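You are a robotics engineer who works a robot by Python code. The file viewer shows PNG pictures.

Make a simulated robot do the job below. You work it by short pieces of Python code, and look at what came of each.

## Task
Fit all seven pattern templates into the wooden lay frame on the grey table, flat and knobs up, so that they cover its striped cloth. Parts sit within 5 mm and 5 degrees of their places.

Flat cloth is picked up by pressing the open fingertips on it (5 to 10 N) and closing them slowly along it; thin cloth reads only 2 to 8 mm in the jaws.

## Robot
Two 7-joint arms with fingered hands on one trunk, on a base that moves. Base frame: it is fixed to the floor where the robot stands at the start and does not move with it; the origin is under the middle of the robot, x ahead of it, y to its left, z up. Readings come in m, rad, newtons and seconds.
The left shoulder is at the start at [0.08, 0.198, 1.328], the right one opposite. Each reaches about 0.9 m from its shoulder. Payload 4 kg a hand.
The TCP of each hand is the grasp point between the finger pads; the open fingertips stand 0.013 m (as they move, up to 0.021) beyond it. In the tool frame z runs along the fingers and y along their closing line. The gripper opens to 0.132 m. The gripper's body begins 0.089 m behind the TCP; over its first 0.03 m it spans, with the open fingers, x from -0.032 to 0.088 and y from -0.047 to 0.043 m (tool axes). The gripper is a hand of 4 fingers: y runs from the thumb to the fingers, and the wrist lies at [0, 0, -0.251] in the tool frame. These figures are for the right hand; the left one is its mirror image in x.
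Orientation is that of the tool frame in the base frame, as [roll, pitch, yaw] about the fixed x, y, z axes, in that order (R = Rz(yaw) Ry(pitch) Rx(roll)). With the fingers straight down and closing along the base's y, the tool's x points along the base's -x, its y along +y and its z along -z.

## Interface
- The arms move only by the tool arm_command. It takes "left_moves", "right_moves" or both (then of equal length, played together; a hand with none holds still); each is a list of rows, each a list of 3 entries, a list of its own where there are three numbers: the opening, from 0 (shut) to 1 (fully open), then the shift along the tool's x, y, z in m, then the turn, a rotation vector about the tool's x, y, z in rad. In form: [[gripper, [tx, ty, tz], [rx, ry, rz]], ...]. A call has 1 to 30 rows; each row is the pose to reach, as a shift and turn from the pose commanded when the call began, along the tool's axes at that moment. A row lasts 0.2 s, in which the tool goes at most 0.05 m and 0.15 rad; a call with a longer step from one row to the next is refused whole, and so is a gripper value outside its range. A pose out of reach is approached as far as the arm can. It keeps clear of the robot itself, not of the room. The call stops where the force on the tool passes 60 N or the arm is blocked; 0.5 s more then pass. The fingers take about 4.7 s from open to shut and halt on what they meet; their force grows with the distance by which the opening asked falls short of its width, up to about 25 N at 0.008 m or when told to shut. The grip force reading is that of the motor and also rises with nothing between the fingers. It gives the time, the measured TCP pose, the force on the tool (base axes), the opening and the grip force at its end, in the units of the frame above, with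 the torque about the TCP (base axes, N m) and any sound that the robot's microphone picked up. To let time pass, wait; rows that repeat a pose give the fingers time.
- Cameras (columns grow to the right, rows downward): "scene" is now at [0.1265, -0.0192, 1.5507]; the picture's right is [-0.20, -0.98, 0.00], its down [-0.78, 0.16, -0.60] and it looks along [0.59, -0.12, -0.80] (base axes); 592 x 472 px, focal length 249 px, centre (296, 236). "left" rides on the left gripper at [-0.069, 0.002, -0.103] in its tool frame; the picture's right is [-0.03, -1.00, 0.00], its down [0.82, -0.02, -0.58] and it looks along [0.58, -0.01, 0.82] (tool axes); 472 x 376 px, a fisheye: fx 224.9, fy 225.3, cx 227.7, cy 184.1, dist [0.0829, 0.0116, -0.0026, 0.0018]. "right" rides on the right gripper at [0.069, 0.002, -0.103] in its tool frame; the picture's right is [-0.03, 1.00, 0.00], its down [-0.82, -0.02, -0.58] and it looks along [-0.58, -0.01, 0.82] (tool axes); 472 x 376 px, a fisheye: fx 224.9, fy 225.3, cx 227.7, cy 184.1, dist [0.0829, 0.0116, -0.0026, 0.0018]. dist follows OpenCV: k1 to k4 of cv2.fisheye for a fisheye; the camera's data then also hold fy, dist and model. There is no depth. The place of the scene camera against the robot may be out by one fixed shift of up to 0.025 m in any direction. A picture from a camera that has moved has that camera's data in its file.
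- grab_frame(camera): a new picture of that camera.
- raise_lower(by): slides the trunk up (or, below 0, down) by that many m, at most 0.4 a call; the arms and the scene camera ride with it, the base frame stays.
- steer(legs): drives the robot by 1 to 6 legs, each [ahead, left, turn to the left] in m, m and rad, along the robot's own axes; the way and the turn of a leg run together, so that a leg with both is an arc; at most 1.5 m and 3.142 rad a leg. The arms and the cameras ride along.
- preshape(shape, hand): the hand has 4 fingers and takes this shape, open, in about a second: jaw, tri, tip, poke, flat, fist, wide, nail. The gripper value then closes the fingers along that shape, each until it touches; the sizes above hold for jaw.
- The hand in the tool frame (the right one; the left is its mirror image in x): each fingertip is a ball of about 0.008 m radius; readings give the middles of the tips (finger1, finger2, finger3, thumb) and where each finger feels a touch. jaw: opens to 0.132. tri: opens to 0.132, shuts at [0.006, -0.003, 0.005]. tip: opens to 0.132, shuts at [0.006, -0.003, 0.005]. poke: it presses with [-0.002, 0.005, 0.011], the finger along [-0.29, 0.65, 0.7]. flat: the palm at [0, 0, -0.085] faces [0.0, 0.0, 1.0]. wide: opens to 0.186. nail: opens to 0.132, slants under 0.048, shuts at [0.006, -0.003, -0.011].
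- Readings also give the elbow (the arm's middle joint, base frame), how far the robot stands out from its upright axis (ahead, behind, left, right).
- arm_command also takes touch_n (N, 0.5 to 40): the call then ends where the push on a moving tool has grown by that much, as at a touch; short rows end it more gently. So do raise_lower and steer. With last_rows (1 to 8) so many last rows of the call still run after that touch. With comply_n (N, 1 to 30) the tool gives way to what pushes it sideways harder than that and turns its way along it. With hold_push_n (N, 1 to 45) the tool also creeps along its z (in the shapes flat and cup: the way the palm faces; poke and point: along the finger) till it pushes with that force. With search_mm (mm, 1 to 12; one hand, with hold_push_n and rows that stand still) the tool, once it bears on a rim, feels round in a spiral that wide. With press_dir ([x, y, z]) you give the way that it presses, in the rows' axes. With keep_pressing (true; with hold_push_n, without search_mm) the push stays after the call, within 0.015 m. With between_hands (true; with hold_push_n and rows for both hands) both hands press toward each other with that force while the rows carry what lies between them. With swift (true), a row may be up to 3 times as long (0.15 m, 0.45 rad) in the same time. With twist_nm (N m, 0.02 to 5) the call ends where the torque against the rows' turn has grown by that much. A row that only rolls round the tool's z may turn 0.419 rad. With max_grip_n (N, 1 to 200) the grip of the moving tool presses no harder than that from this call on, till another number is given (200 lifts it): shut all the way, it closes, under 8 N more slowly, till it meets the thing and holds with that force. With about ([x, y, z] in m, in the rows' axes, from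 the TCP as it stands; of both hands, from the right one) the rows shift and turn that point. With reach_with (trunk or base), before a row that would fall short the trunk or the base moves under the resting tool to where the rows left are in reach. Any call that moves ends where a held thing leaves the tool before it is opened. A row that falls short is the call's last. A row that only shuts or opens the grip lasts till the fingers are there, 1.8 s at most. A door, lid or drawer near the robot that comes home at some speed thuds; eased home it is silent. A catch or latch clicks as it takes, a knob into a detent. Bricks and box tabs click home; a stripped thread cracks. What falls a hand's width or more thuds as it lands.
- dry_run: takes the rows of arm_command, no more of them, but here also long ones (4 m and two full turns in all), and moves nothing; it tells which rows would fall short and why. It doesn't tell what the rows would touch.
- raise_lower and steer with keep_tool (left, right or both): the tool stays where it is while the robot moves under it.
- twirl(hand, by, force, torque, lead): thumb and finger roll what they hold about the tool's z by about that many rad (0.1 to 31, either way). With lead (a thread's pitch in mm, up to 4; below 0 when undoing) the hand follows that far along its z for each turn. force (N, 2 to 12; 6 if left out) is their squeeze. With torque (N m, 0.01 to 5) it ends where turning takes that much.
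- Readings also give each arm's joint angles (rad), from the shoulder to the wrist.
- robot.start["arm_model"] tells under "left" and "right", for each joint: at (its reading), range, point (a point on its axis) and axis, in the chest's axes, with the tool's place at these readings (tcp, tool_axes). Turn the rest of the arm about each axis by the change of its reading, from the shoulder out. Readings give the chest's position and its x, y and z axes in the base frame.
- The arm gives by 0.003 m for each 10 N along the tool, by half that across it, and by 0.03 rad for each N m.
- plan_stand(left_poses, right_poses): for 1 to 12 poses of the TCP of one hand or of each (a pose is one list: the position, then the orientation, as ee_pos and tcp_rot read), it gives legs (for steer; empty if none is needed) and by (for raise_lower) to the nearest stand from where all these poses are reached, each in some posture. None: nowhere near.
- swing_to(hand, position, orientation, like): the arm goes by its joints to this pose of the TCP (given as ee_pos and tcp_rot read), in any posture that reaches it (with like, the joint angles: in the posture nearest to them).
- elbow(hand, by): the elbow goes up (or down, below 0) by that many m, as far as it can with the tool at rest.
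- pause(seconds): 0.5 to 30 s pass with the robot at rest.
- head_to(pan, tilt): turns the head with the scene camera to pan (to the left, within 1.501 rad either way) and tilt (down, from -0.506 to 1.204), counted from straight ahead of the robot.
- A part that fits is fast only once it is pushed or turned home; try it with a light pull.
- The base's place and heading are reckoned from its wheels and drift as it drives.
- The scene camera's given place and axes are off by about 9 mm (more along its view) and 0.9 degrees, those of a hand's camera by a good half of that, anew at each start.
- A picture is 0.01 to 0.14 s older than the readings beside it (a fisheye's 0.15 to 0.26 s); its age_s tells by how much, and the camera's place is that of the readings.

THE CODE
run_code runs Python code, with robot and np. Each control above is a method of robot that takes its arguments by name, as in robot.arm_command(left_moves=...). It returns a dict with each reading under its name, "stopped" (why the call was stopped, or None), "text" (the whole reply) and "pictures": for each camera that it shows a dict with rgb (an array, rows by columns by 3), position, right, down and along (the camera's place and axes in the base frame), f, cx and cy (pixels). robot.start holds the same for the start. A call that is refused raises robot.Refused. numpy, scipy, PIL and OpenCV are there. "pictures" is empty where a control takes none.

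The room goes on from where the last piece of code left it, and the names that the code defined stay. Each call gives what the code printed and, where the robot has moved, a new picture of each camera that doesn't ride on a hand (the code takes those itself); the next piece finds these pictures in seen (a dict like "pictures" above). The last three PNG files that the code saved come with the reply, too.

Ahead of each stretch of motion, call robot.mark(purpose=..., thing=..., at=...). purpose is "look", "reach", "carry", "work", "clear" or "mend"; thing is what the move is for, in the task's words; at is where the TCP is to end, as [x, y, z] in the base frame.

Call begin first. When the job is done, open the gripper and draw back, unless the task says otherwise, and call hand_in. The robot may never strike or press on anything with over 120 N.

Request:
begin()

```text
The code runs in /workdir/runs/start0.
time_s: 0.0
left_ee_pos: [0.4204, 0.1842, 0.9859]
left_tcp_rot: [-3.14, 0.001, -3.141]
left_contact_force: [-0.4, -0.1, -0.1]
left_wrist_torque: [-0.02, 0.02, -0.01]
left_grip_width: 0.1316
left_grip_force: 0.0
left_shape: jaw
left_fingertips: [[-0.0183, 0.0738, 0.0047], [0.0181, 0.0738, 0.0053], [0.0175, -0.0745, 0.0048], [-0.0177, -0.074, 0.005]]
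left_joint angles: [-0.038, -0.681, 1.632, 1.096, 1.892, 2.812, -2.782]
left_elbow: [0.1317, 0.194, 1.1292]
right_ee_pos: [0.3587, -0.1505, 0.9851]
right_tcp_rot: [-3.141, 0.0, 3.141]
right_contact_force: [1.0, -0.9, 0.0]
right_wrist_torque: [0.02, 0.03, 0.0]
right_grip_width: 0.1319
right_grip_force: 0.1
right_shape: jaw
right_fingertips: [[0.0181, 0.0744, 0.0054], [-0.0179, 0.0737, 0.0054], [-0.0179, -0.0748, 0.0052], [0.018, -0.0739, 0.0054]]
right_joint angles: [-0.169, -0.972, 1.656, 1.377, 1.847, 2.861, 0.447]
right_elbow: [0.0736, -0.1965, 1.1263]
trunk travel left (down, up): [-0.737, 0.103]
robot x, y, heading: [-0.0006, -0.0028, -0.003]
stands out: [0.515, 0.275, 0.275, 0.282]
chest position: [0.0011, -0.0005, 1.3277]
chest axes: [[1.0, 0.0, -0.0011], [0.0, 1.0, 0.0], [0.0011, 0.0, 1.0]]
head pan, tilt: [-0.201, 0.927]
at 0 s; pictures: scene
```

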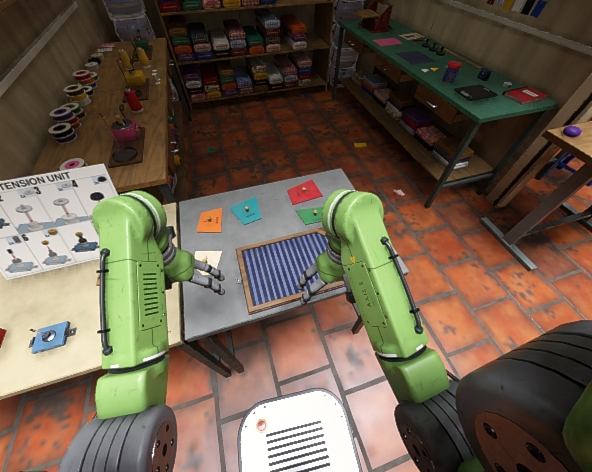

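```python
from PIL import Image
import cv2, json
print(robot.start.keys())
print(robot.start['arm_model'])
def save(p,name,scale=1,crop=None):
    im=p['rgb'] if isinstance(p,dict) else p
    if crop: im=im[crop[1]:crop[3],crop[0]:crop[2]]
    im=cv2.resize(np.ascontiguousarray(im),None,fx=scale,fy=scale,interpolation=cv2.INTER_CUBIC)
    Image.fromarray(im).save(name)
P0={}
for c in ['scene','left','right']:
    r=robot.grab_frame(camera=c)
    P0[c]=r['pictures'][c]
    print({k:v for k,v in P0[c].items() if k!='rgb'})
save(P0['scene'],'s.png',4,(150,150,430,360))
save(P0['left'],'l.png',2)
save(P0['right'],'r.png',2)
```

```text
dict_keys(['stopped', 'text', 'time_s', 'left_ee_pos', 'left_tcp_rot', 'left_contact_force', 'left_wrist_torque', 'left_grip_width', 'left_grip_force', 'left_shape', 'left_fingertips', 'left_joint angles', 'left_elbow', 'right_ee_pos', 'right_tcp_rot', 'right_contact_force', 'right_wrist_torque', 'right_grip_width', 'right_grip_force', 'right_shape', 'right_fingertips', 'right_joint angles', 'right_elbow', 'trunk travel left (down, up)', 'robot x, y, heading', 'stands out', 'chest position', 'chest axes', 'head pan, tilt', 'pictures', 'arm_model'])
{'left': {'at': [-0.0391, -0.67998, 1.63223, 1.09589, 1.89176, 2.81207, -2.78136], 'range': [[-1.8675, 1.8675], [-1.15192, 2.16421], [-0.45379, 1.65806], [0.03491, 2.56563], [-2.86234, 2.86234], [-2.86234, 2.86234], [-3.00197, 3.00197]], 'point': [[0.0785, 0.1975, 0.1003], [0.0786, 0.1975, 0.0002], [-0.0268, 0.2016, -0.1305], [0.1309, 0.1955, -0.1983], [0.234, 0.1914, -0.1853], [0.4181, 0.1842, -0.0898], [0.4182, 0.1842, -0.1598]], 'axis': [[-0.0011, 0.0, 1.0], [-0.0391, -0.9992, -0.0001], [-0.0391, -0.9992, -0.0001], [-0.0391, -0.9992, -0.0001], [-0.887, 0.0347, -0.4605], [-0.8111, 0.3051, 0.4991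], [-0.0013, 0.0001, 1.0]], 'slides': [False, False, False, False, False, False, False], 'tcp': [0.4184, 0.1842, -0.3411], 'tool_axes': [[-1.0, -0.0001, -0.0013], [-0.0001, 1.0, -0.0001], [0.0013, -0.0001, -1.0]]}, 'right': {'at': [-0.17017, -0.9718, 1.65579, 1.37689, 1.84726, 2.86007, 0.44663], 'range': [[-1.8675, 1.8675], [-1.15192, 2.16421], [-0.45379, 1.65806], [0.03491, 2.56563], [-2.86234, 2.86234], [-2.86234, 2.86234], [-3.00197, 3.00197]], 'point': [[0.0785, -0.1976, 0.1003], [0.0786, -0.1976, 0.0002], [-0.058, -0.221, -0.0946], [0.0742, -0.1983, -0.2019], [0.1758, -0.1809, -0.1876], [0.3561, -0.1499, -0.0897], [0.3562, -0.1499, -0.1597]], 'axis': [[0.0011, 0.0, -1.0], [0.1693, -0.9856, 0.0002], [0.1693, -0.9856, 0.0002], [0.1693, -0.9856, 0.0002], [0.869, 0.1494, 0.4717], [0.7819, 0.3741, -0.4987], [0.0017, 0.0004, -1.0]], 'slides': [False, False, False, False, False, False, False], 'tcp': [0.3565, -0.1498, -0.3411], 'tool_axes': [[-1.0, 0.0002, -0.0017], [0.0002, 1.0, 0.0004], [0.0017, 0.0004, -1.0]]}}
{'position': array([ 0.1265, -0.0192,  1.5507]), 'right': array([-1.991e-01, -9.800e-01,  2.000e-04]), 'down': array([-0.7839,  0.1591, -0.6002]), 'along': array([ 0.5881, -0.1197, -0.7999]), 'f': 249.1, 'cx': 296.0, 'cy': 236.0, 'age_s': 0.135}
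{'position': array([0.4896, 0.1864, 1.0896]), 'right': array([ 2.440e-02, -9.997e-01,  6.000e-04]), 'down': array([-0.8152, -0.0195,  0.5789]), 'along': array([-0.5787, -0.0146, -0.8154]), 'f': 224.9, 'cx': 227.7, 'cy': 184.1, 'fy': 225.3, 'dist': array([ 0.0829,  0.0116, -0.0026,  0.0018]), 'model': 'fisheye', 'age_s': 0.203}
{'position': array([ 0.2894, -0.1485,  1.0892]), 'right': array([0.0267, 0.9997, 0.0015]), 'down': array([ 0.8156, -0.0226,  0.5781]), 'along': array([ 0.5779, -0.0142, -0.816 ]), 'f': 224.9, 'cx': 227.7, 'cy': 184.1, 'fy': 225.3, 'dist': array([ 0.0829,  0.0116, -0.0026,  0.0018]), 'model': 'fisheye', 'age_s': 0.182}
at 0 s; pictures: s.png, l.png, r.png
```

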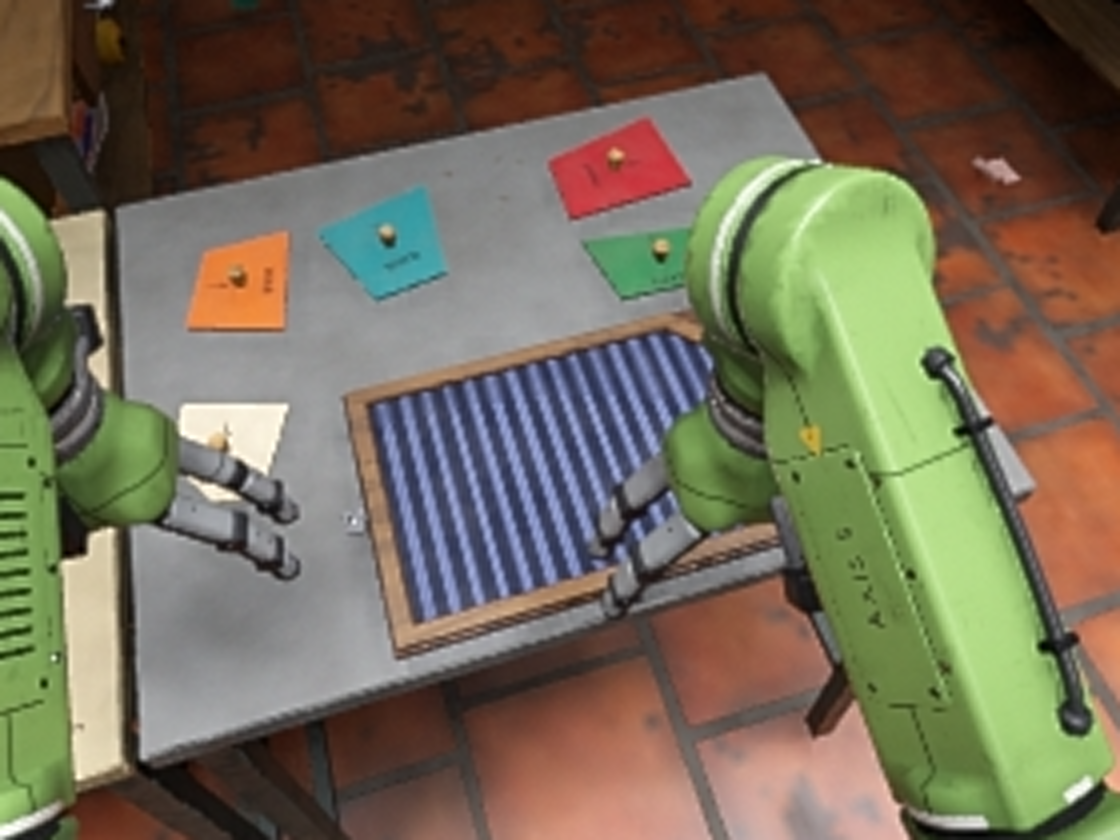

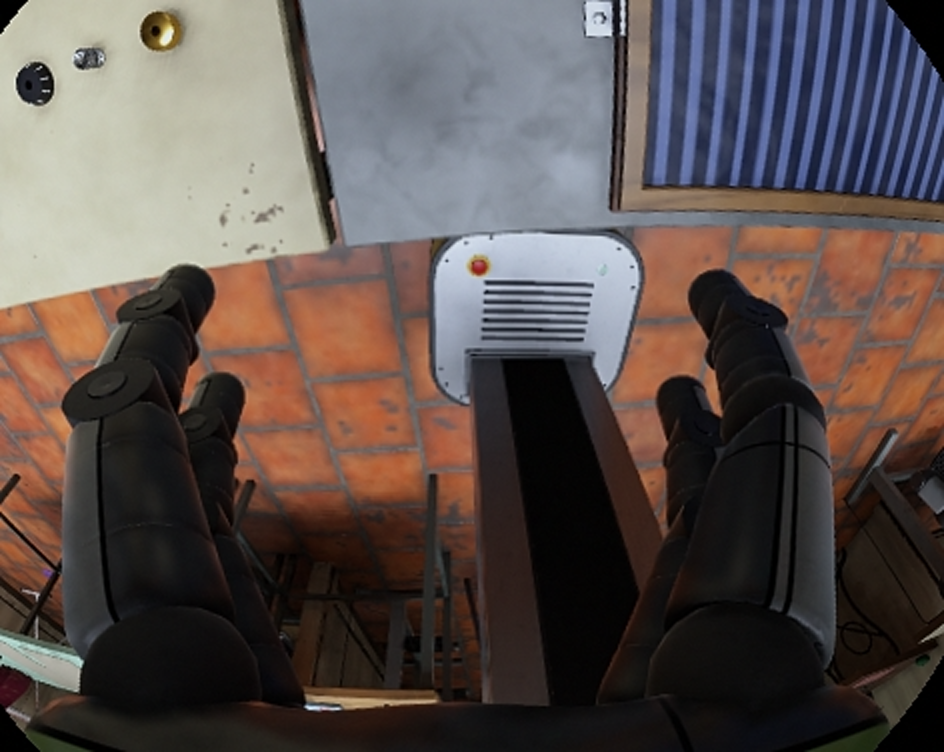

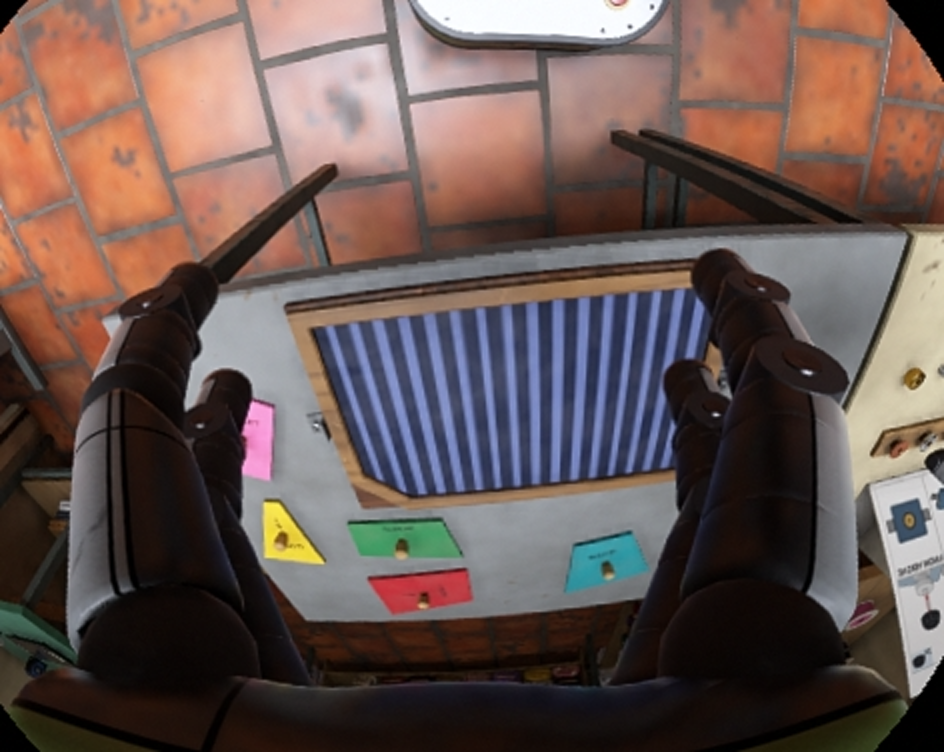

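```python
from scipy.spatial.transform import Rotation as Rot
from scipy.optimize import least_squares
def camR(p):
    R=np.array([p['right'],p['down'],p['along']],float).T
    u,s,vt=np.linalg.svd(R); return u@vt
def proj(p,X):
    X=np.asarray(X,float); c=(X-p['position'])@camR(p)
    if p.get('model')=='fisheye':
        r=np.hypot(c[...,0],c[...,1]); th=np.arctan2(r,c[...,2]); k=p['dist']
        td=th*(1+k[0]*th**2+k[1]*th**4+k[2]*th**6+k[3]*th**8); s=td/np.maximum(r,1e-9)
        return np.stack([p['f']*c[...,0]*s+p['cx'],p['fy']*c[...,1]*s+p['cy']],-1)
    return np.stack([p['f']*c[...,0]/c[...,2]+p['cx'],p['f']*c[...,1]/c[...,2]+p['cy']],-1)
def ray(p,uv):
    uv=np.asarray(uv,float)
    x=(uv[...,0]-p['cx'])/p['f']; y=(uv[...,1]-p['cy'])/p.get('fy',p['f'])
    if p.get('model')=='fisheye':
        td=np.hypot(x,y); th=td.copy(); k=p['dist']
        for i in range(30):
            th=th-(th*(1+k[0]*th**2+k[1]*th**4+k[2]*th**6+k[3]*th**8)-td)/(1+3*k[0]*th**2+5*k[1]*th**4+7*k[2]*th**6+9*k[3]*th**8)
        s=np.sin(th)/np.maximum(td,1e-9); d=np.stack([x*s,y*s,np.cos(th)],-1)
    else:
        d=np.stack([x,y,np.ones_like(x)],-1); d/=np.linalg.norm(d,axis=-1,keepdims=True)
    return d@camR(p).T
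def hit(p,uv,z):
    d=ray(p,uv); t=(z-p['position'][2])/d[...,2]; return p['position']+d*t[...,None]
def tri(obs):
    A=np.zeros((3,3));b=np.zeros(3)
    for p,uv in obs:
        d=ray(p,uv);M=np.eye(3)-np.outer(d,d);A+=M;b+=M@p['position']
    X=np.linalg.solve(A,b)
    return X,[np.round(proj(p,X)-np.array(uv),1) for p,uv in obs]
def ortho(p,z,x0=0.3,x1=0.95,y0=-0.6,y1=0.35,res=0.001):
    xs=np.arange(x1,x0,-res); ys=np.arange(y1,y0,-res)
    X,Y=np.meshgrid(xs,ys,indexing='ij'); uv=proj(p,np.stack([X,Y,np.full_like(X,z)],-1)).astype(np.float32)
    return cv2.remap(p['rgb'],uv[...,0],uv[...,1],cv2.INTER_CUBIC)
S=lambda u,v:(150+(u+.5)/4-.5,150+(v+.5)/4-.5)
H=lambda u,v:((u+.5)/2-.5,(v+.5)/2-.5)
np.set_printoptions(precision=4,suppress=True,linewidth=150)
for n,a,b in [('teal1',(319,236),(648,572)),('teal2',(425,186),(565,592)),('teal3',(449,272),(574,544)),('teal4',(377,298),(632,532)),('red',(570,219),(468,569)),('red',(691,183),(368,577)),('green',(584,241),(463,556)),('green',(622,298),(442,519))]:
    print(n,tri([(P0['scene'],S(*a)),(P0['right'],H(*b))]))
print(tri([(P0['scene'],S(415,623)),(P0['left'],H(645,185))]))
print(tri([(P0['scene'],S(140,760)),(P0['left'],H(345,246)),(P0['right'],H(908,232))]))
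print(tri([(P0['scene'],S(353,520)),(P0['left'],H(598,18))]))
```

```text
teal1 (array([0.8902, 0.1159, 0.7755]), [array([-0.7,  0.9]), array([-1.2,  1.2])])
teal2 (array([ 0.9562, -0.    ,  0.763 ]), [array([-1. ,  0.9]), array([-1.5,  1.1])])
teal3 (array([ 0.822 , -0.0095,  0.7616]), [array([-1.4,  1.6]), array([-2.4,  2.2])])
teal4 (array([0.7957, 0.0655, 0.7673]), [array([-1.2,  1.8]), array([-2.2,  2.5])])
red (array([ 0.8844, -0.1512,  0.7536]), [array([-1. ,  0.6]), array([-1.7,  0.8])])
red (array([ 0.9257, -0.3036,  0.743 ]), [array([-0.5,  0.1]), array([-0.8,  0.1])])
green (array([ 0.8482, -0.1588,  0.7539]), [array([-1.3,  0.8]), array([-2.1,  1. ])])
green (array([ 0.7679, -0.1836,  0.7471]), [array([-1.2,  0.7]), array([-2. ,  0.9])])
(array([0.4372, 0.0561, 0.7984]), [array([-1. ,  1.3]), array([ 3.2, -1.8])])
(array([0.3773, 0.2636, 0.7775]), [array([0. , 2.7]), array([ 0.8, -0.6]), array([0.2, 3.8])])
(array([0.5379, 0.0992, 0.7926]), [array([-1. ,  1.6]), array([ 4. , -3.3])])
at 0 s; pictures: none, as the robot has not moved
```

```python
Image.fromarray(ortho(P0['scene'],0.765,0.3,1.1,-0.65,0.4)).save('s.png')
Image.fromarray(ortho(P0['right'],0.765,0.3,1.1,-0.65,0.4)).save('r.png')
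Image.fromarray(np.hstack([ortho(P0['right'],0.0,-0.2,1.1,-0.8,0.6,0.002),ortho(P0['scene'],0.0,-0.2,1.1,-0.8,0.6,0.002)])).save('l.png')
print(robot.start['text'])
print([m for m in dir(robot) if not m.startswith('_')])
```

```text
time_s: 0.0
left_ee_pos: [0.4204, 0.1842, 0.9859]
left_tcp_rot: [-3.14, 0.001, -3.141]
left_contact_force: [-0.4, -0.1, -0.1]
left_wrist_torque: [-0.02, 0.02, -0.01]
left_grip_width: 0.1316
left_grip_force: 0.0
left_shape: jaw
left_fingertips: [[-0.0183, 0.0738, 0.0047], [0.0181, 0.0738, 0.0053], [0.0175, -0.0745, 0.0048], [-0.0177, -0.074, 0.005]]
left_joint angles: [-0.038, -0.681, 1.632, 1.096, 1.892, 2.812, -2.782]
left_elbow: [0.1317, 0.194, 1.1292]
right_ee_pos: [0.3587, -0.1505, 0.9851]
right_tcp_rot: [-3.141, 0.0, 3.141]
right_contact_force: [1.0, -0.9, 0.0]
right_wrist_torque: [0.02, 0.03, 0.0]
right_grip_width: 0.1319
right_grip_force: 0.1
right_shape: jaw
right_fingertips: [[0.0181, 0.0744, 0.0054], [-0.0179, 0.0737, 0.0054], [-0.0179, -0.0748, 0.0052], [0.018, -0.0739, 0.0054]]
right_joint angles: [-0.169, -0.972, 1.656, 1.377, 1.847, 2.861, 0.447]
right_elbow: [0.0736, -0.1965, 1.1263]
trunk travel left (down, up): [-0.737, 0.103]
robot x, y, heading: [-0.0006, -0.0028, -0.003]
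stands out: [0.515, 0.275, 0.275, 0.282]
chest position: [0.0011, -0.0005, 1.3277]
chest axes: [[1.0, 0.0, -0.0011], [0.0, 1.0, 0.0], [0.0011, 0.0, 1.0]]
head pan, tilt: [-0.201, 0.927]
['Refused', 'start']
at 0 s; pictures: s.png, r.png, l.png
```

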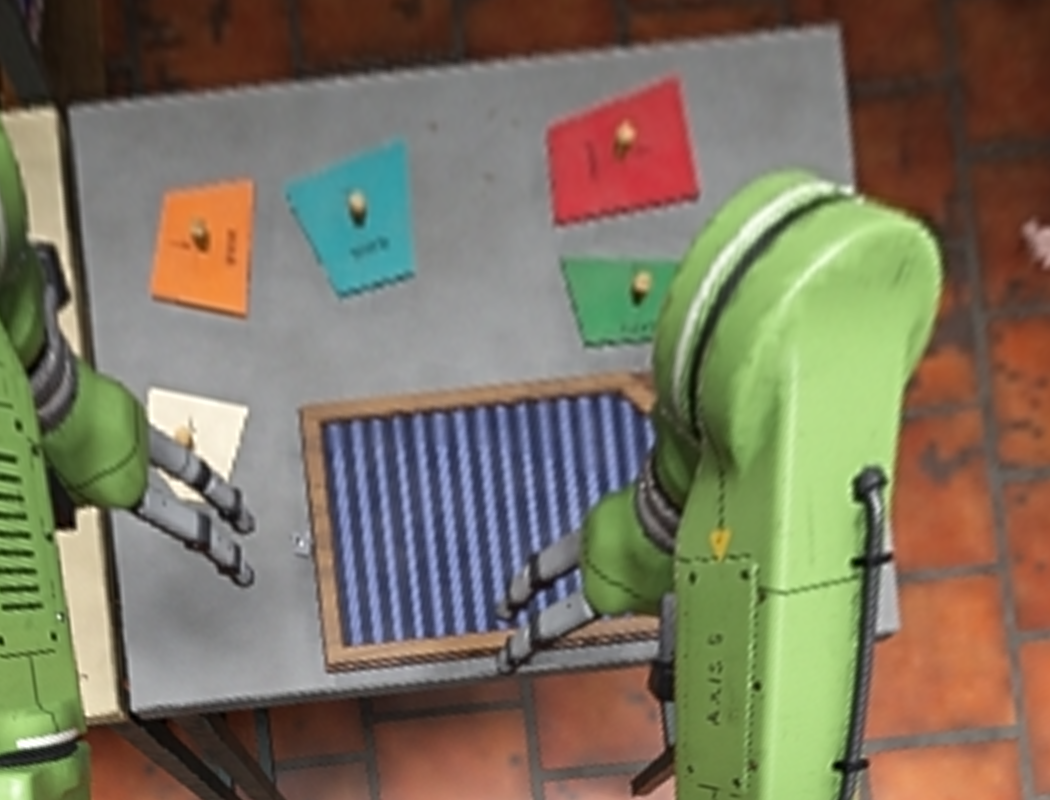

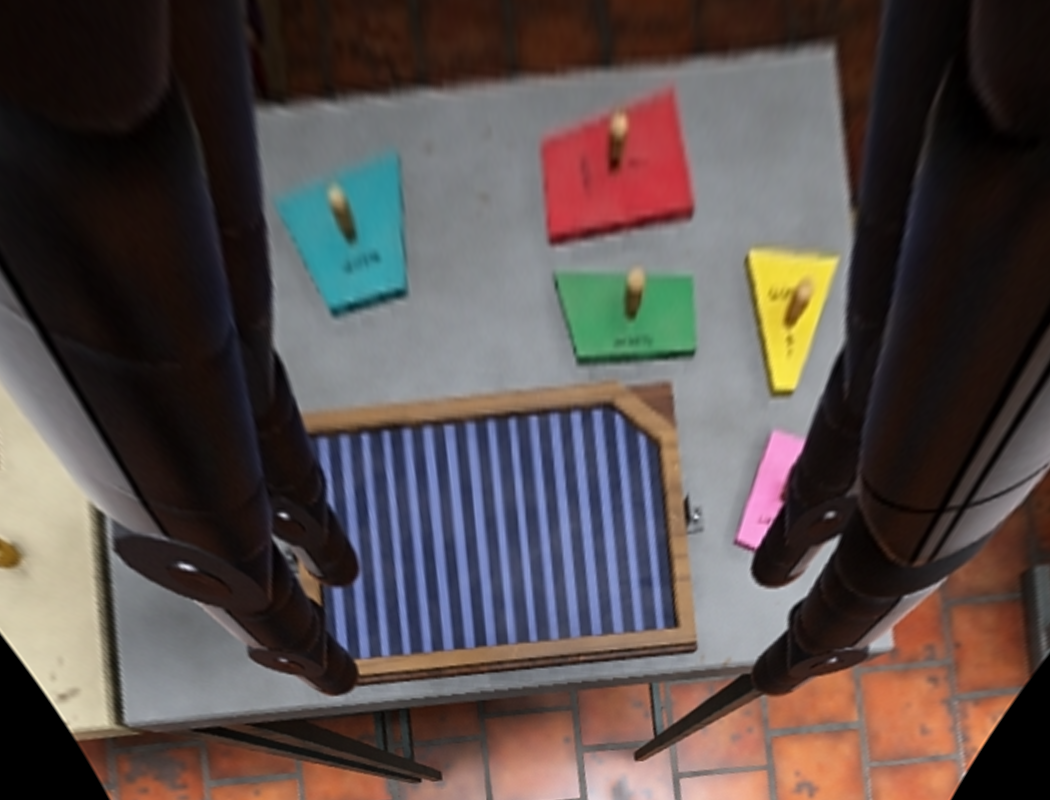

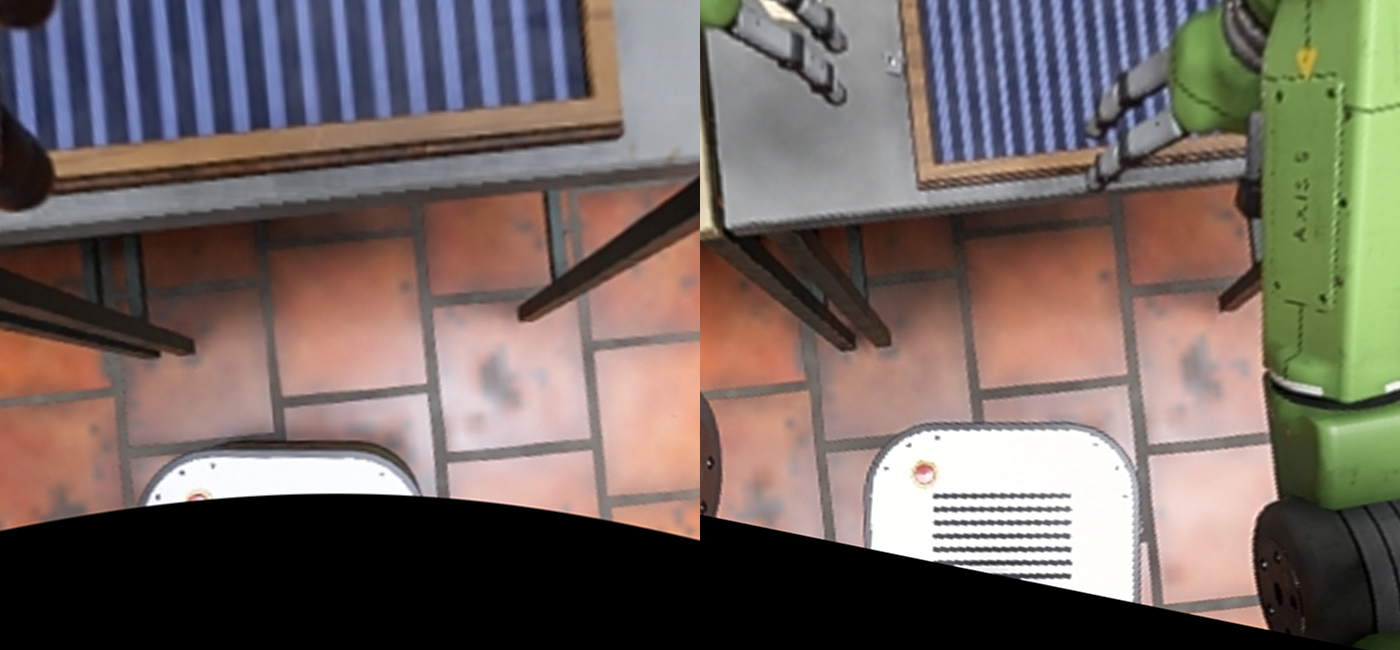

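```python
print(tri([(P0['scene'],(262,425)),(P0['left'],H(479,266))]))
for z in (0.15,0.2,0.25):
    print(z,hit(P0['left'],np.array([H(472,357),H(594,357),H(540,232),H(432,300),H(642,300)]),z))
# column edge high up
for uv in [H(475,700),H(665,530)]:
    d=ray(P0['left'],np.array(uv)); 
    for y in (0.07,-0.07,0.09,-0.09):
        t=(y-P0['left']['position'][1])/d[1]; print(uv,y,P0['left']['position']+t*d)
AM=robot.start['arm_model']
def fk(hand,q,allpts=False):
    m=AM[hand]; R=np.eye(3); t=np.zeros(3); pts=[]
    for i in range(7):
        a=np.array(m['axis'][i]); a/=np.linalg.norm(a); p=np.array(m['point'][i])
        pts.append(R@p+t)
        Ri=Rot.from_rotvec(a*(q[i]-m['at'][i])).as_matrix()
        t=R@(p-Ri@p)+t; R=R@Ri
    P=R@np.array(m['tcp'])+t; RR=R@np.array(m['tool_axes']).T
    return (P,RR,np.array(pts)) if allpts else (P,RR)
dn=lambda yaw:[np.pi,0,yaw]
r=robot.plan_stand(left_poses=[[0.86,0.2,0.8]+dn(0),[0.875,0.045,0.8]+dn(0),[0.5,0.0,0.8]+dn(0)],right_poses=[[0.95,-0.22,0.8]+dn(np.pi),[0.6,-0.39,0.8]+dn(np.pi),[0.5,-0.2,0.8]+dn(np.pi)])
print(r['text'])
```

```text
(array([0.1458, 0.1261, 0.2454]), [array([-1.2,  0.9]), array([ 1.3, -0.5])])
0.15 [[-0.1402  0.1299  0.15  ]
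 [-0.1318 -0.1852  0.15  ]
 [ 0.1893 -0.0036  0.15  ]
 [ 0.0169  0.2299  0.15  ]
 [ 0.0369 -0.2754  0.15  ]]
0.2 [[-0.1067  0.1329  0.2   ]
 [-0.0988 -0.1654  0.2   ]
 [ 0.2052  0.0065  0.2   ]
 [ 0.0421  0.2276  0.2   ]
 [ 0.061  -0.2508  0.2   ]]
0.25 [[-0.0732  0.1359  0.25  ]
 [-0.0657 -0.1456  0.25  ]
 [ 0.2212  0.0166  0.25  ]
 [ 0.0672  0.2253  0.25  ]
 [ 0.085  -0.2262  0.25  ]]
(237.25, 349.75) 0.07 [-1.3522  0.07    0.6212]
(237.25, 349.75) -0.07 [-3.5675 -0.07    0.0577]
(237.25, 349.75) 0.09 [-1.0358  0.09    0.7016]
(237.25, 349.75) -0.09 [-3.884  -0.09   -0.0227]
(332.25, 264.75) 0.07 [0.2954 0.07   0.9605]
(332.25, 264.75) -0.07 [ 0.0618 -0.07    0.8053]
(332.25, 264.75) 0.09 [0.3287 0.09   0.9827]
(332.25, 264.75) -0.09 [ 0.0284 -0.09    0.7831]
legs: [[0.375, -0.075, 0.0], [0.0, 0.0, 0.262]]
by: 0.0
at 0 s; pictures: scene
```

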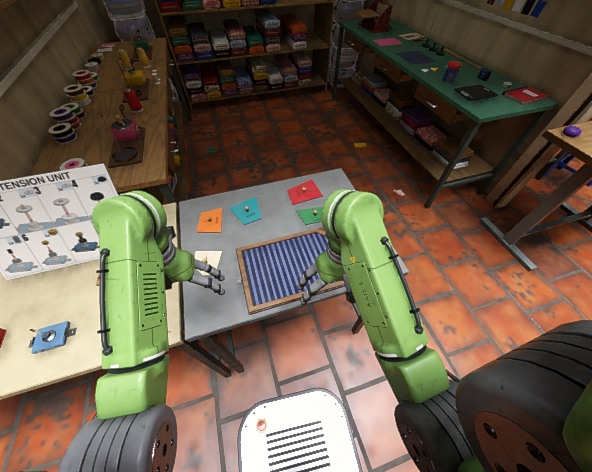

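```python
def Rdown(yaw): return Rot.from_euler('xyz',[np.pi,0,yaw]).as_matrix()
def ik(hand,P,R,q0):
    rg=np.array(AM[hand]['range']); q0=np.clip(np.array(q0,float),rg[:,0]+1e-3,rg[:,1]-1e-3)
    def f(q):
        p,r=fk(hand,q); return np.r_[(p-P)*10,Rot.from_matrix(r@R.T).as_rotvec(),(q-q0)*0.003]
    s=least_squares(f,q0,bounds=(rg[:,0],rg[:,1])); e=f(s.x)
    return s.x,np.linalg.norm(e[:3])/10,np.linalg.norm(e[3:6])
for cz in (1.33,1.27,1.22):
    print('chest',cz)
    for z in (0.795,0.88):
        out=[]
        for d in (0.08,0.12,0.16,0.2,0.3,0.5,0.54,0.56,0.58,0.6,0.62):
            q,ep,er=ik('right',np.array([0.0785+d,-0.1976,z-cz]),Rdown(np.pi),AM['right']['at'])
            out.append(f"{d}:{ep*1000:.0f}/{er:.2f}")
            if cz==1.27 and z<0.8: print(d,q)
        print(z,out)
```

```text
chest 1.33
0.795 ['0.08:0/0.00', '0.12:0/0.00', '0.16:0/0.00', '0.2:0/0.00', '0.3:0/0.00', '0.5:0/0.00', '0.54:0/0.00', '0.56:0/0.00', '0.58:0/0.00', '0.6:3/0.06', '0.62:6/0.13']
0.88 ['0.08:0/0.00', '0.12:0/0.00', '0.16:0/0.00', '0.2:0/0.00', '0.3:0/0.00', '0.5:0/0.00', '0.54:0/0.00', '0.56:0/0.00', '0.58:0/0.00', '0.6:0/0.00', '0.62:1/0.01']
chest 1.27
0.08 [ 0.0003 -1.1519  0.4945  2.3434  2.4352  2.0812  0.8642]
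0.12 [ 0.0002 -1.1519  0.7423  2.1393  2.3961  2.1485  0.8252]
0.16 [ 0.0001 -1.1519  0.9773  1.9147  2.3862  2.1651  0.8153]
0.2 [ 0.0001 -1.0688  1.0962  1.7379  2.3616  2.2054  0.7907]
0.3 [ 0.     -0.7113  1.155   1.3727  2.3068  2.2909  0.736 ]
0.5 [-0.      0.2093  0.7425  0.7627  2.4102  2.1247  0.8394]
0.54 [-0.      0.4409  0.5636  0.642   2.468   2.022   0.8972]
0.56 [-0.      0.5758  0.4485  0.5759  2.5037  1.9544  0.9329]
0.58 [-0.      0.7376  0.2997  0.5016  2.5471  1.8677  0.9763]
0.6 [-0.      0.9751  0.0599  0.4053  2.6096  1.7329  1.0388]
0.62 [-0.      1.2161 -0.2098  0.3286  2.6908  1.538   1.1201]
0.795 ['0.08:0/0.00', '0.12:0/0.00', '0.16:0/0.00', '0.2:0/0.00', '0.3:0/0.00', '0.5:0/0.00', '0.54:0/0.00', '0.56:0/0.00', '0.58:0/0.00', '0.6:0/0.00', '0.62:2/0.04']
0.88 ['0.08:0/0.00', '0.12:0/0.00', '0.16:0/0.00', '0.2:0/0.00', '0.3:0/0.00', '0.5:0/0.00', '0.54:0/0.00', '0.56:0/0.00', '0.58:0/0.00', '0.6:0/0.00', '0.62:0/0.00']
chest 1.22
0.795 ['0.08:0/0.00', '0.12:0/0.00', '0.16:0/0.00', '0.2:0/0.00', '0.3:0/0.00', '0.5:0/0.00', '0.54:0/0.00', '0.56:0/0.00', '0.58:0/0.00', '0.6:0/0.00', '0.62:0/0.00']
0.88 ['0.08:27/0.05', '0.12:4/0.11', '0.16:4/0.12', '0.2:4/0.09', '0.3:0/0.00', '0.5:0/0.00', '0.54:0/0.00', '0.56:0/0.00', '0.58:0/0.00', '0.6:0/0.00', '0.62:0/0.00']
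at 0 s; pictures: none, as the robot has not moved
```

```python
robot.mark(purpose='reach',thing='pattern templates on the grey table',at=[0.68,-0.24,0.985])
r=robot.steer(legs=[[0.305,-0.14,0.093]])
print(r['text'])
robot.mark(purpose='look',thing='lay frame and pattern templates',at=list(map(float,r['right_ee_pos'])))
r=robot.head_to(pan=0.0,tilt=1.2)
V=[]
def snap(c,tag='',n=1):
    ims=[]
    for i in range(n):
        r=robot.grab_frame(camera=c); p=dict(r['pictures'][c]); ims.append(p['rgb'].astype(float))
    p['rgb']=np.round(np.mean(ims,0)).astype(np.uint8); p['cam']=c; p['tag']=tag
    p['r']={k:v for k,v in r.items() if k!='pictures'}
    V.append(p); return p
last=r
P1={c:snap(c,'stand') for c in ['scene','left','right']}
print(P1['left']['r'])
save(P1['scene'],'s.png',2);save(P1['left'],'l.png',2);save(P1['right'],'r.png',2)
```

```text
time_s: 2.8
left_ee_pos: [0.7142, 0.0979, 0.9857]
left_tcp_rot: [3.141, -0.004, -3.044]
left_contact_force: [0.5, 0.6, 0.2]
left_wrist_torque: [0.02, 0.04, -0.03]
left_grip_width: 0.1316
left_grip_force: 0.1
left_shape: jaw
left_fingertips: [[-0.0183, 0.0738, 0.0047], [0.0181, 0.0738, 0.0053], [0.0175, -0.0745, 0.0048], [-0.0177, -0.074, 0.005]]
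left_joint angles: [-0.038, -0.679, 1.634, 1.093, 1.892, 2.813, -2.782]
left_elbow: [0.4255, 0.084, 1.1278]
right_ee_pos: [0.6848, -0.2412, 0.9855]
right_tcp_rot: [3.14, -0.002, -3.045]
right_contact_force: [1.1, -0.2, -0.6]
right_wrist_torque: [0.02, 0.04, -0.02]
right_grip_width: 0.1319
right_grip_force: 0.1
right_shape: jaw
right_fingertips: [[0.0181, 0.0744, 0.0054], [-0.0179, 0.0737, 0.0054], [-0.0179, -0.0748, 0.0052], [0.018, -0.0739, 0.0054]]
right_joint angles: [-0.169, -0.972, 1.658, 1.374, 1.847, 2.861, 0.445]
right_elbow: [0.4094, -0.3173, 1.1272]
trunk travel left (down, up): [-0.737, 0.103]
robot x, y, heading: [0.3141, -0.1241, 0.097]
stands out: [0.516, 0.275, 0.275, 0.283]
chest position: [0.3153, -0.1267, 1.3277]
chest axes: [[0.9953, 0.0965, -0.0021], [-0.0965, 0.9953, 0.0005], [0.0021, -0.0003, 1.0]]
head pan, tilt: [-0.201, 0.927]
{'stopped': None, 'text': 'taken', 'taken': ''}
at 4 s; pictures: scene, s.png, l.png, r.png
```

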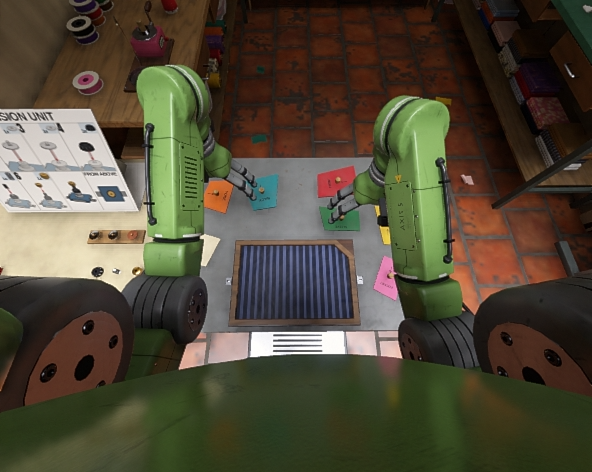

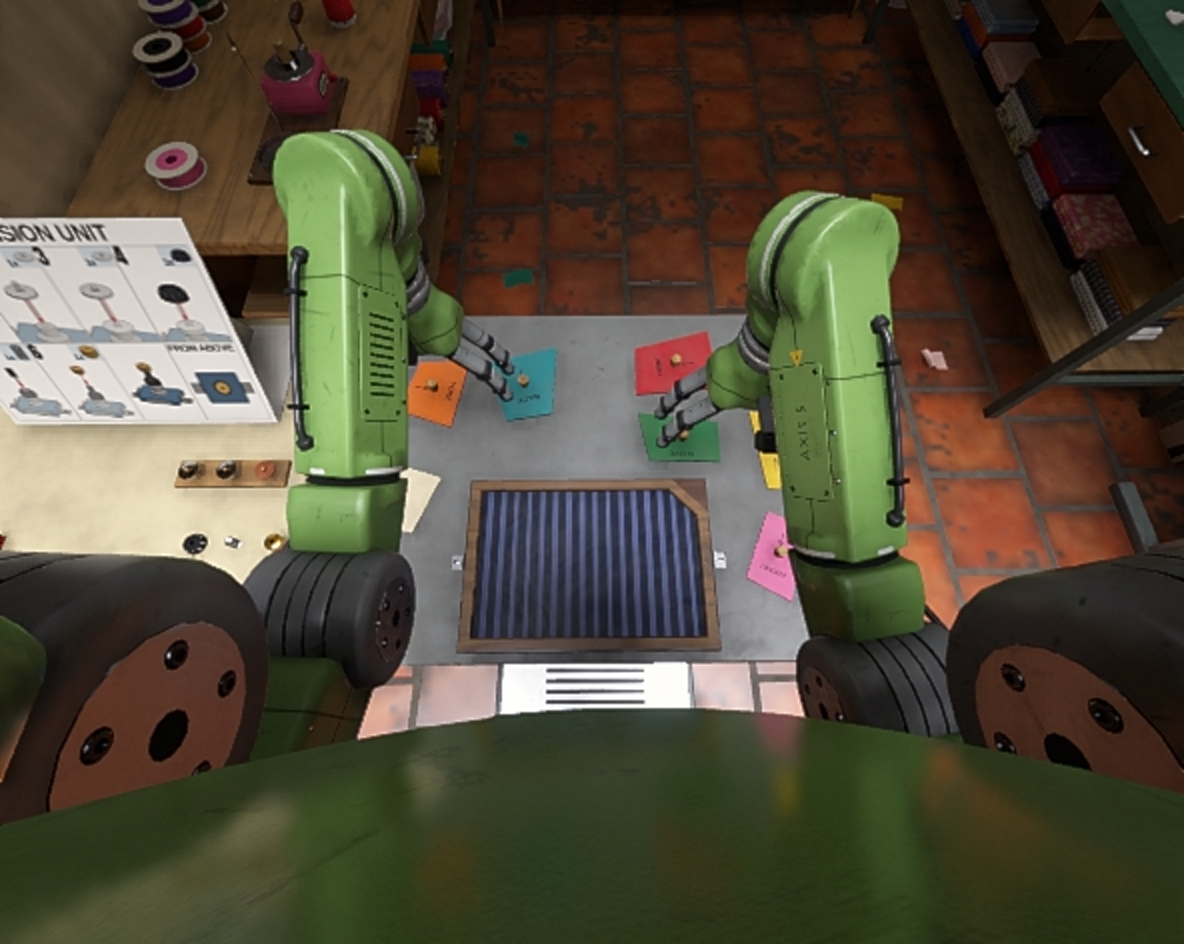

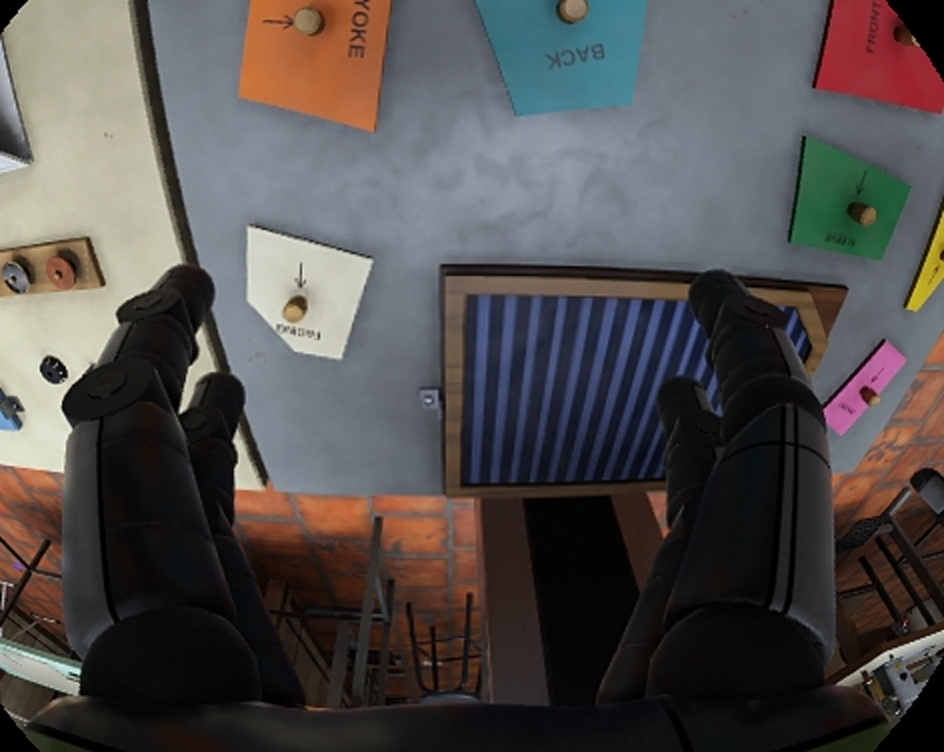

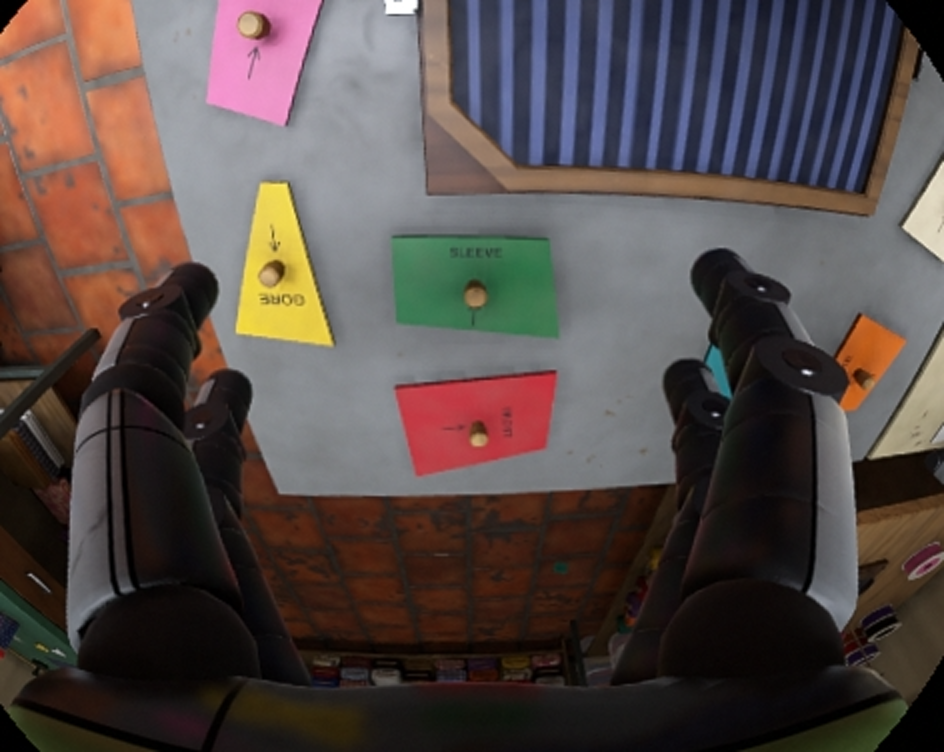

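```python
V.clear()
P1={c:snap(c,'stand',4) for c in ['scene','left','right']}
for c in P0: P0[c]=dict(P0[c]); P0[c]['cam']=c; P0[c]['tag']='start'
# vertex order: near-left, near-right, far-right, far-left (counter-clockwise from above); cream has a fifth
obs=[]
def add(p,name,d,T=H):
    for k,uv in d.items(): obs.append((p,name,k,np.array(T(*uv))))
L,R_,Sc=P1['left'],P1['right'],P1['scene']
add(L,'orange',{0:(238,97),1:(375,131)}); add(L,'teal',{0:(516,115),1:(632,105)}); add(L,'red',{0:(815,88)})
add(L,'green',{3:(806,137),2:(910,185),1:(880,260),0:(790,241)})
add(L,'cream',{3:(248,226),2:(373,259),1:(342,359),0:(294,351),4:(247,299)})
add(L,'pink',{3:(886,340),2:(906,359),1:(841,436)}); add(L,'yellow',{0:(907,307),1:(915,311)})
add(R_,'pink',{2:(206,102),3:(286,125)}); add(R_,'yellow',{1:(261,183),0:(288,182),3:(333,346),2:(236,333)})
add(R_,'green',{1:(392,238),0:(549,239),3:(559,338),2:(397,322)}); add(R_,'red',{1:(396,387),0:(556,372),3:(546,448),2:(417,476)})
add(R_,'orange',{1:(862,314),0:(906,339),3:(850,412)}); add(R_,'cream',{2:(903,228)})
add(Sc,'orange',{1:(451,427)}); add(Sc,'teal',{0:(507,420),1:(552,414),2:(556,348)}); add(Sc,'red',{0:(637,395),3:(634,348),2:(708,332)})
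add(Sc,'green',{3:(639,413),0:(648,459),1:(720,461)}); add(Sc,'cream',{2:(441,478),1:(413,532)}); add(Sc,'pink',{3:(769,512),0:(748,578),1:(792,600)}); add(Sc,'yellow',{0:(767,487)})
s0=P0['scene']; r0=P0['right']
add(s0,'orange',{0:(188,328),1:(285,329),2:(289,231),3:(205,252)},S); add(s0,'teal',{3:(319,236),2:(425,186),1:(449,272),0:(377,298)},S)
add(s0,'red',{0:(570,219),1:(691,183),2:(649,118),3:(548,162)},S); add(s0,'green',{3:(584,241),0:(622,298)},S); add(s0,'cream',{3:(181,405),2:(289,404)},S)
add(r0,'teal',{3:(648,572),2:(565,592),1:(574,544),0:(632,532)}); add(r0,'red',{0:(468,569),1:(368,577),2:(391,614),3:(472,600)})
add(r0,'green',{3:(462,557),0:(442,520),1:(348,522),2:(360,555)}); add(r0,'yellow',{1:(264,502),0:(279,501),3:(325,563),2:(264,558)}); add(r0,'pink',{0:(274,404),3:(270,480)})
names=['orange','teal','red','green','yellow','pink','cream']; nv={n:4 for n in names}; nv['cream']=5
BASE=np.array([0.314,-0.124,0])
def corr(p,C):
    q=dict(p); R=camR(p); e=C[p['cam']]
    pos=p['position']+R@e[:3]; R=R@Rot.from_rotvec(e[3:6]).as_matrix()
    if p['cam']=='scene': pos=pos+C['sshift']
    if p['tag']=='start':
        b=C['b0']; Rz=Rot.from_rotvec([0,0,b[2]]).as_matrix(); pos=Rz@pos+[b[0],b[1],0]; R=Rz@R
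    q['position']=pos; q['right'],q['down'],q['along']=R.T; return q
init={n:np.zeros((nv[n],2)) for n in names}
for p,n,k,uv in obs[::-1]: init[n][k]=hit(p,uv,0.77)[:2]
def unpack(x):
    C={'scene':x[0:6],'left':x[6:12],'right':x[12:18],'b0':x[18:21],'sshift':x[21:24]}; z=x[24]; i=25; G={}
    for n in names: G[n]=x[i:i+2*nv[n]].reshape(-1,2); i+=2*nv[n]
    return C,z,G
sig=np.r_[[.005]*3,[.009]*3,[.003]*3,[.005]*3,[.003]*3,[.005]*3,.01,.01,.01,[.012]*3]
def res(x):
    C,z,G=unpack(x); cache={}; out=[]
    for p,n,k,uv in obs:
        if id(p) not in cache: cache[id(p)]=corr(p,C)
        out.append((proj(cache[id(p)],np.r_[G[n][k],z])-uv)/0.4)
    return np.r_[np.concatenate(out),x[:24]/sig]
x0=np.r_[np.zeros(24),0.77,np.concatenate([init[n].ravel() for n in names])]
s=least_squares(res,x0,loss='soft_l1',x_scale=0.01); C,ZT,G=unpack(s.x)
cov=np.linalg.inv(s.jac.T@s.jac); print(C,ZT,np.sqrt(np.diag(cov))[:25]); print('rms',np.std(s.fun[:-24])*0.4)
def describe(g):
    e=np.roll(g,-1,0)-g; l=np.linalg.norm(e,axis=1); a=np.degrees(np.arctan2(e[:,1],e[:,0])); ang=180-(a-np.roll(a,1))%360
    return np.round(l*1000,1),np.round(ang,1),round(0.5*np.sum(g[:,0]*np.roll(g[:,1],-1)-g[:,1]*np.roll(g[:,0],-1))*1e6)
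for n in names: print(n,*describe(G[n]))
for c,f in (('scene','s.png'),('left','l.png'),('right','r.png')):
    Image.fromarray(ortho(corr(P1[c],C),ZT,0.35,1.05,-0.55,0.35,0.0008)).save(f)
```

```text
{'scene': array([-0.0002,  0.004 , -0.0008,  0.0027,  0.0009,  0.0069]), 'left': array([-0.001 ,  0.0007,  0.0018,  0.0005,  0.0008,  0.0142]), 'right': array([-0.0013,  0.005 ,  0.0001, -0.0009,  0.0081,  0.0022]), 'b0': array([-0.0057, -0.0017,  0.0034]), 'sshift': array([-0.0064,  0.0061, -0.0129])} 0.7850606320541497 [0.0044 0.0054 0.0042 0.0042 0.005  0.0039 0.003  0.0025 0.0033 0.0036 0.0031 0.0038 0.0031 0.0039 0.0024 0.0021 0.0034 0.0034 0.0036 0.0027 0.0026
 0.006  0.0052 0.0074 0.0049]
rms 0.31055211943336913
orange [ 93.8 130.2  82.  101.8] [ 92.1  81.1  79.7 107.1] 10020
teal [ 76.  128.6 124.5 112.7] [102.1 100.7  71.9  85.4] 11795
red [138.4 115.1 134.2  91.3] [ 85.   90.8  78.8 105.4] 13868
green [111.7  69.5 129.8  83.4] [101.8  90.3  95.   72.8] 9054
yellow [ 19.4 130.4  84.5 134.1] [100.2 108.2  77.3  74.3] 6658
pink [ 68.7 116.   58.3 110.5] [93.8 81.1 94.7 90.4] 7158
cream [41.1 93.4 95.  60.5 57.7] [132.6 100.2  86.5  85.6 135.2] 7772
at 4 s; pictures: s.png, l.png, r.png
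```

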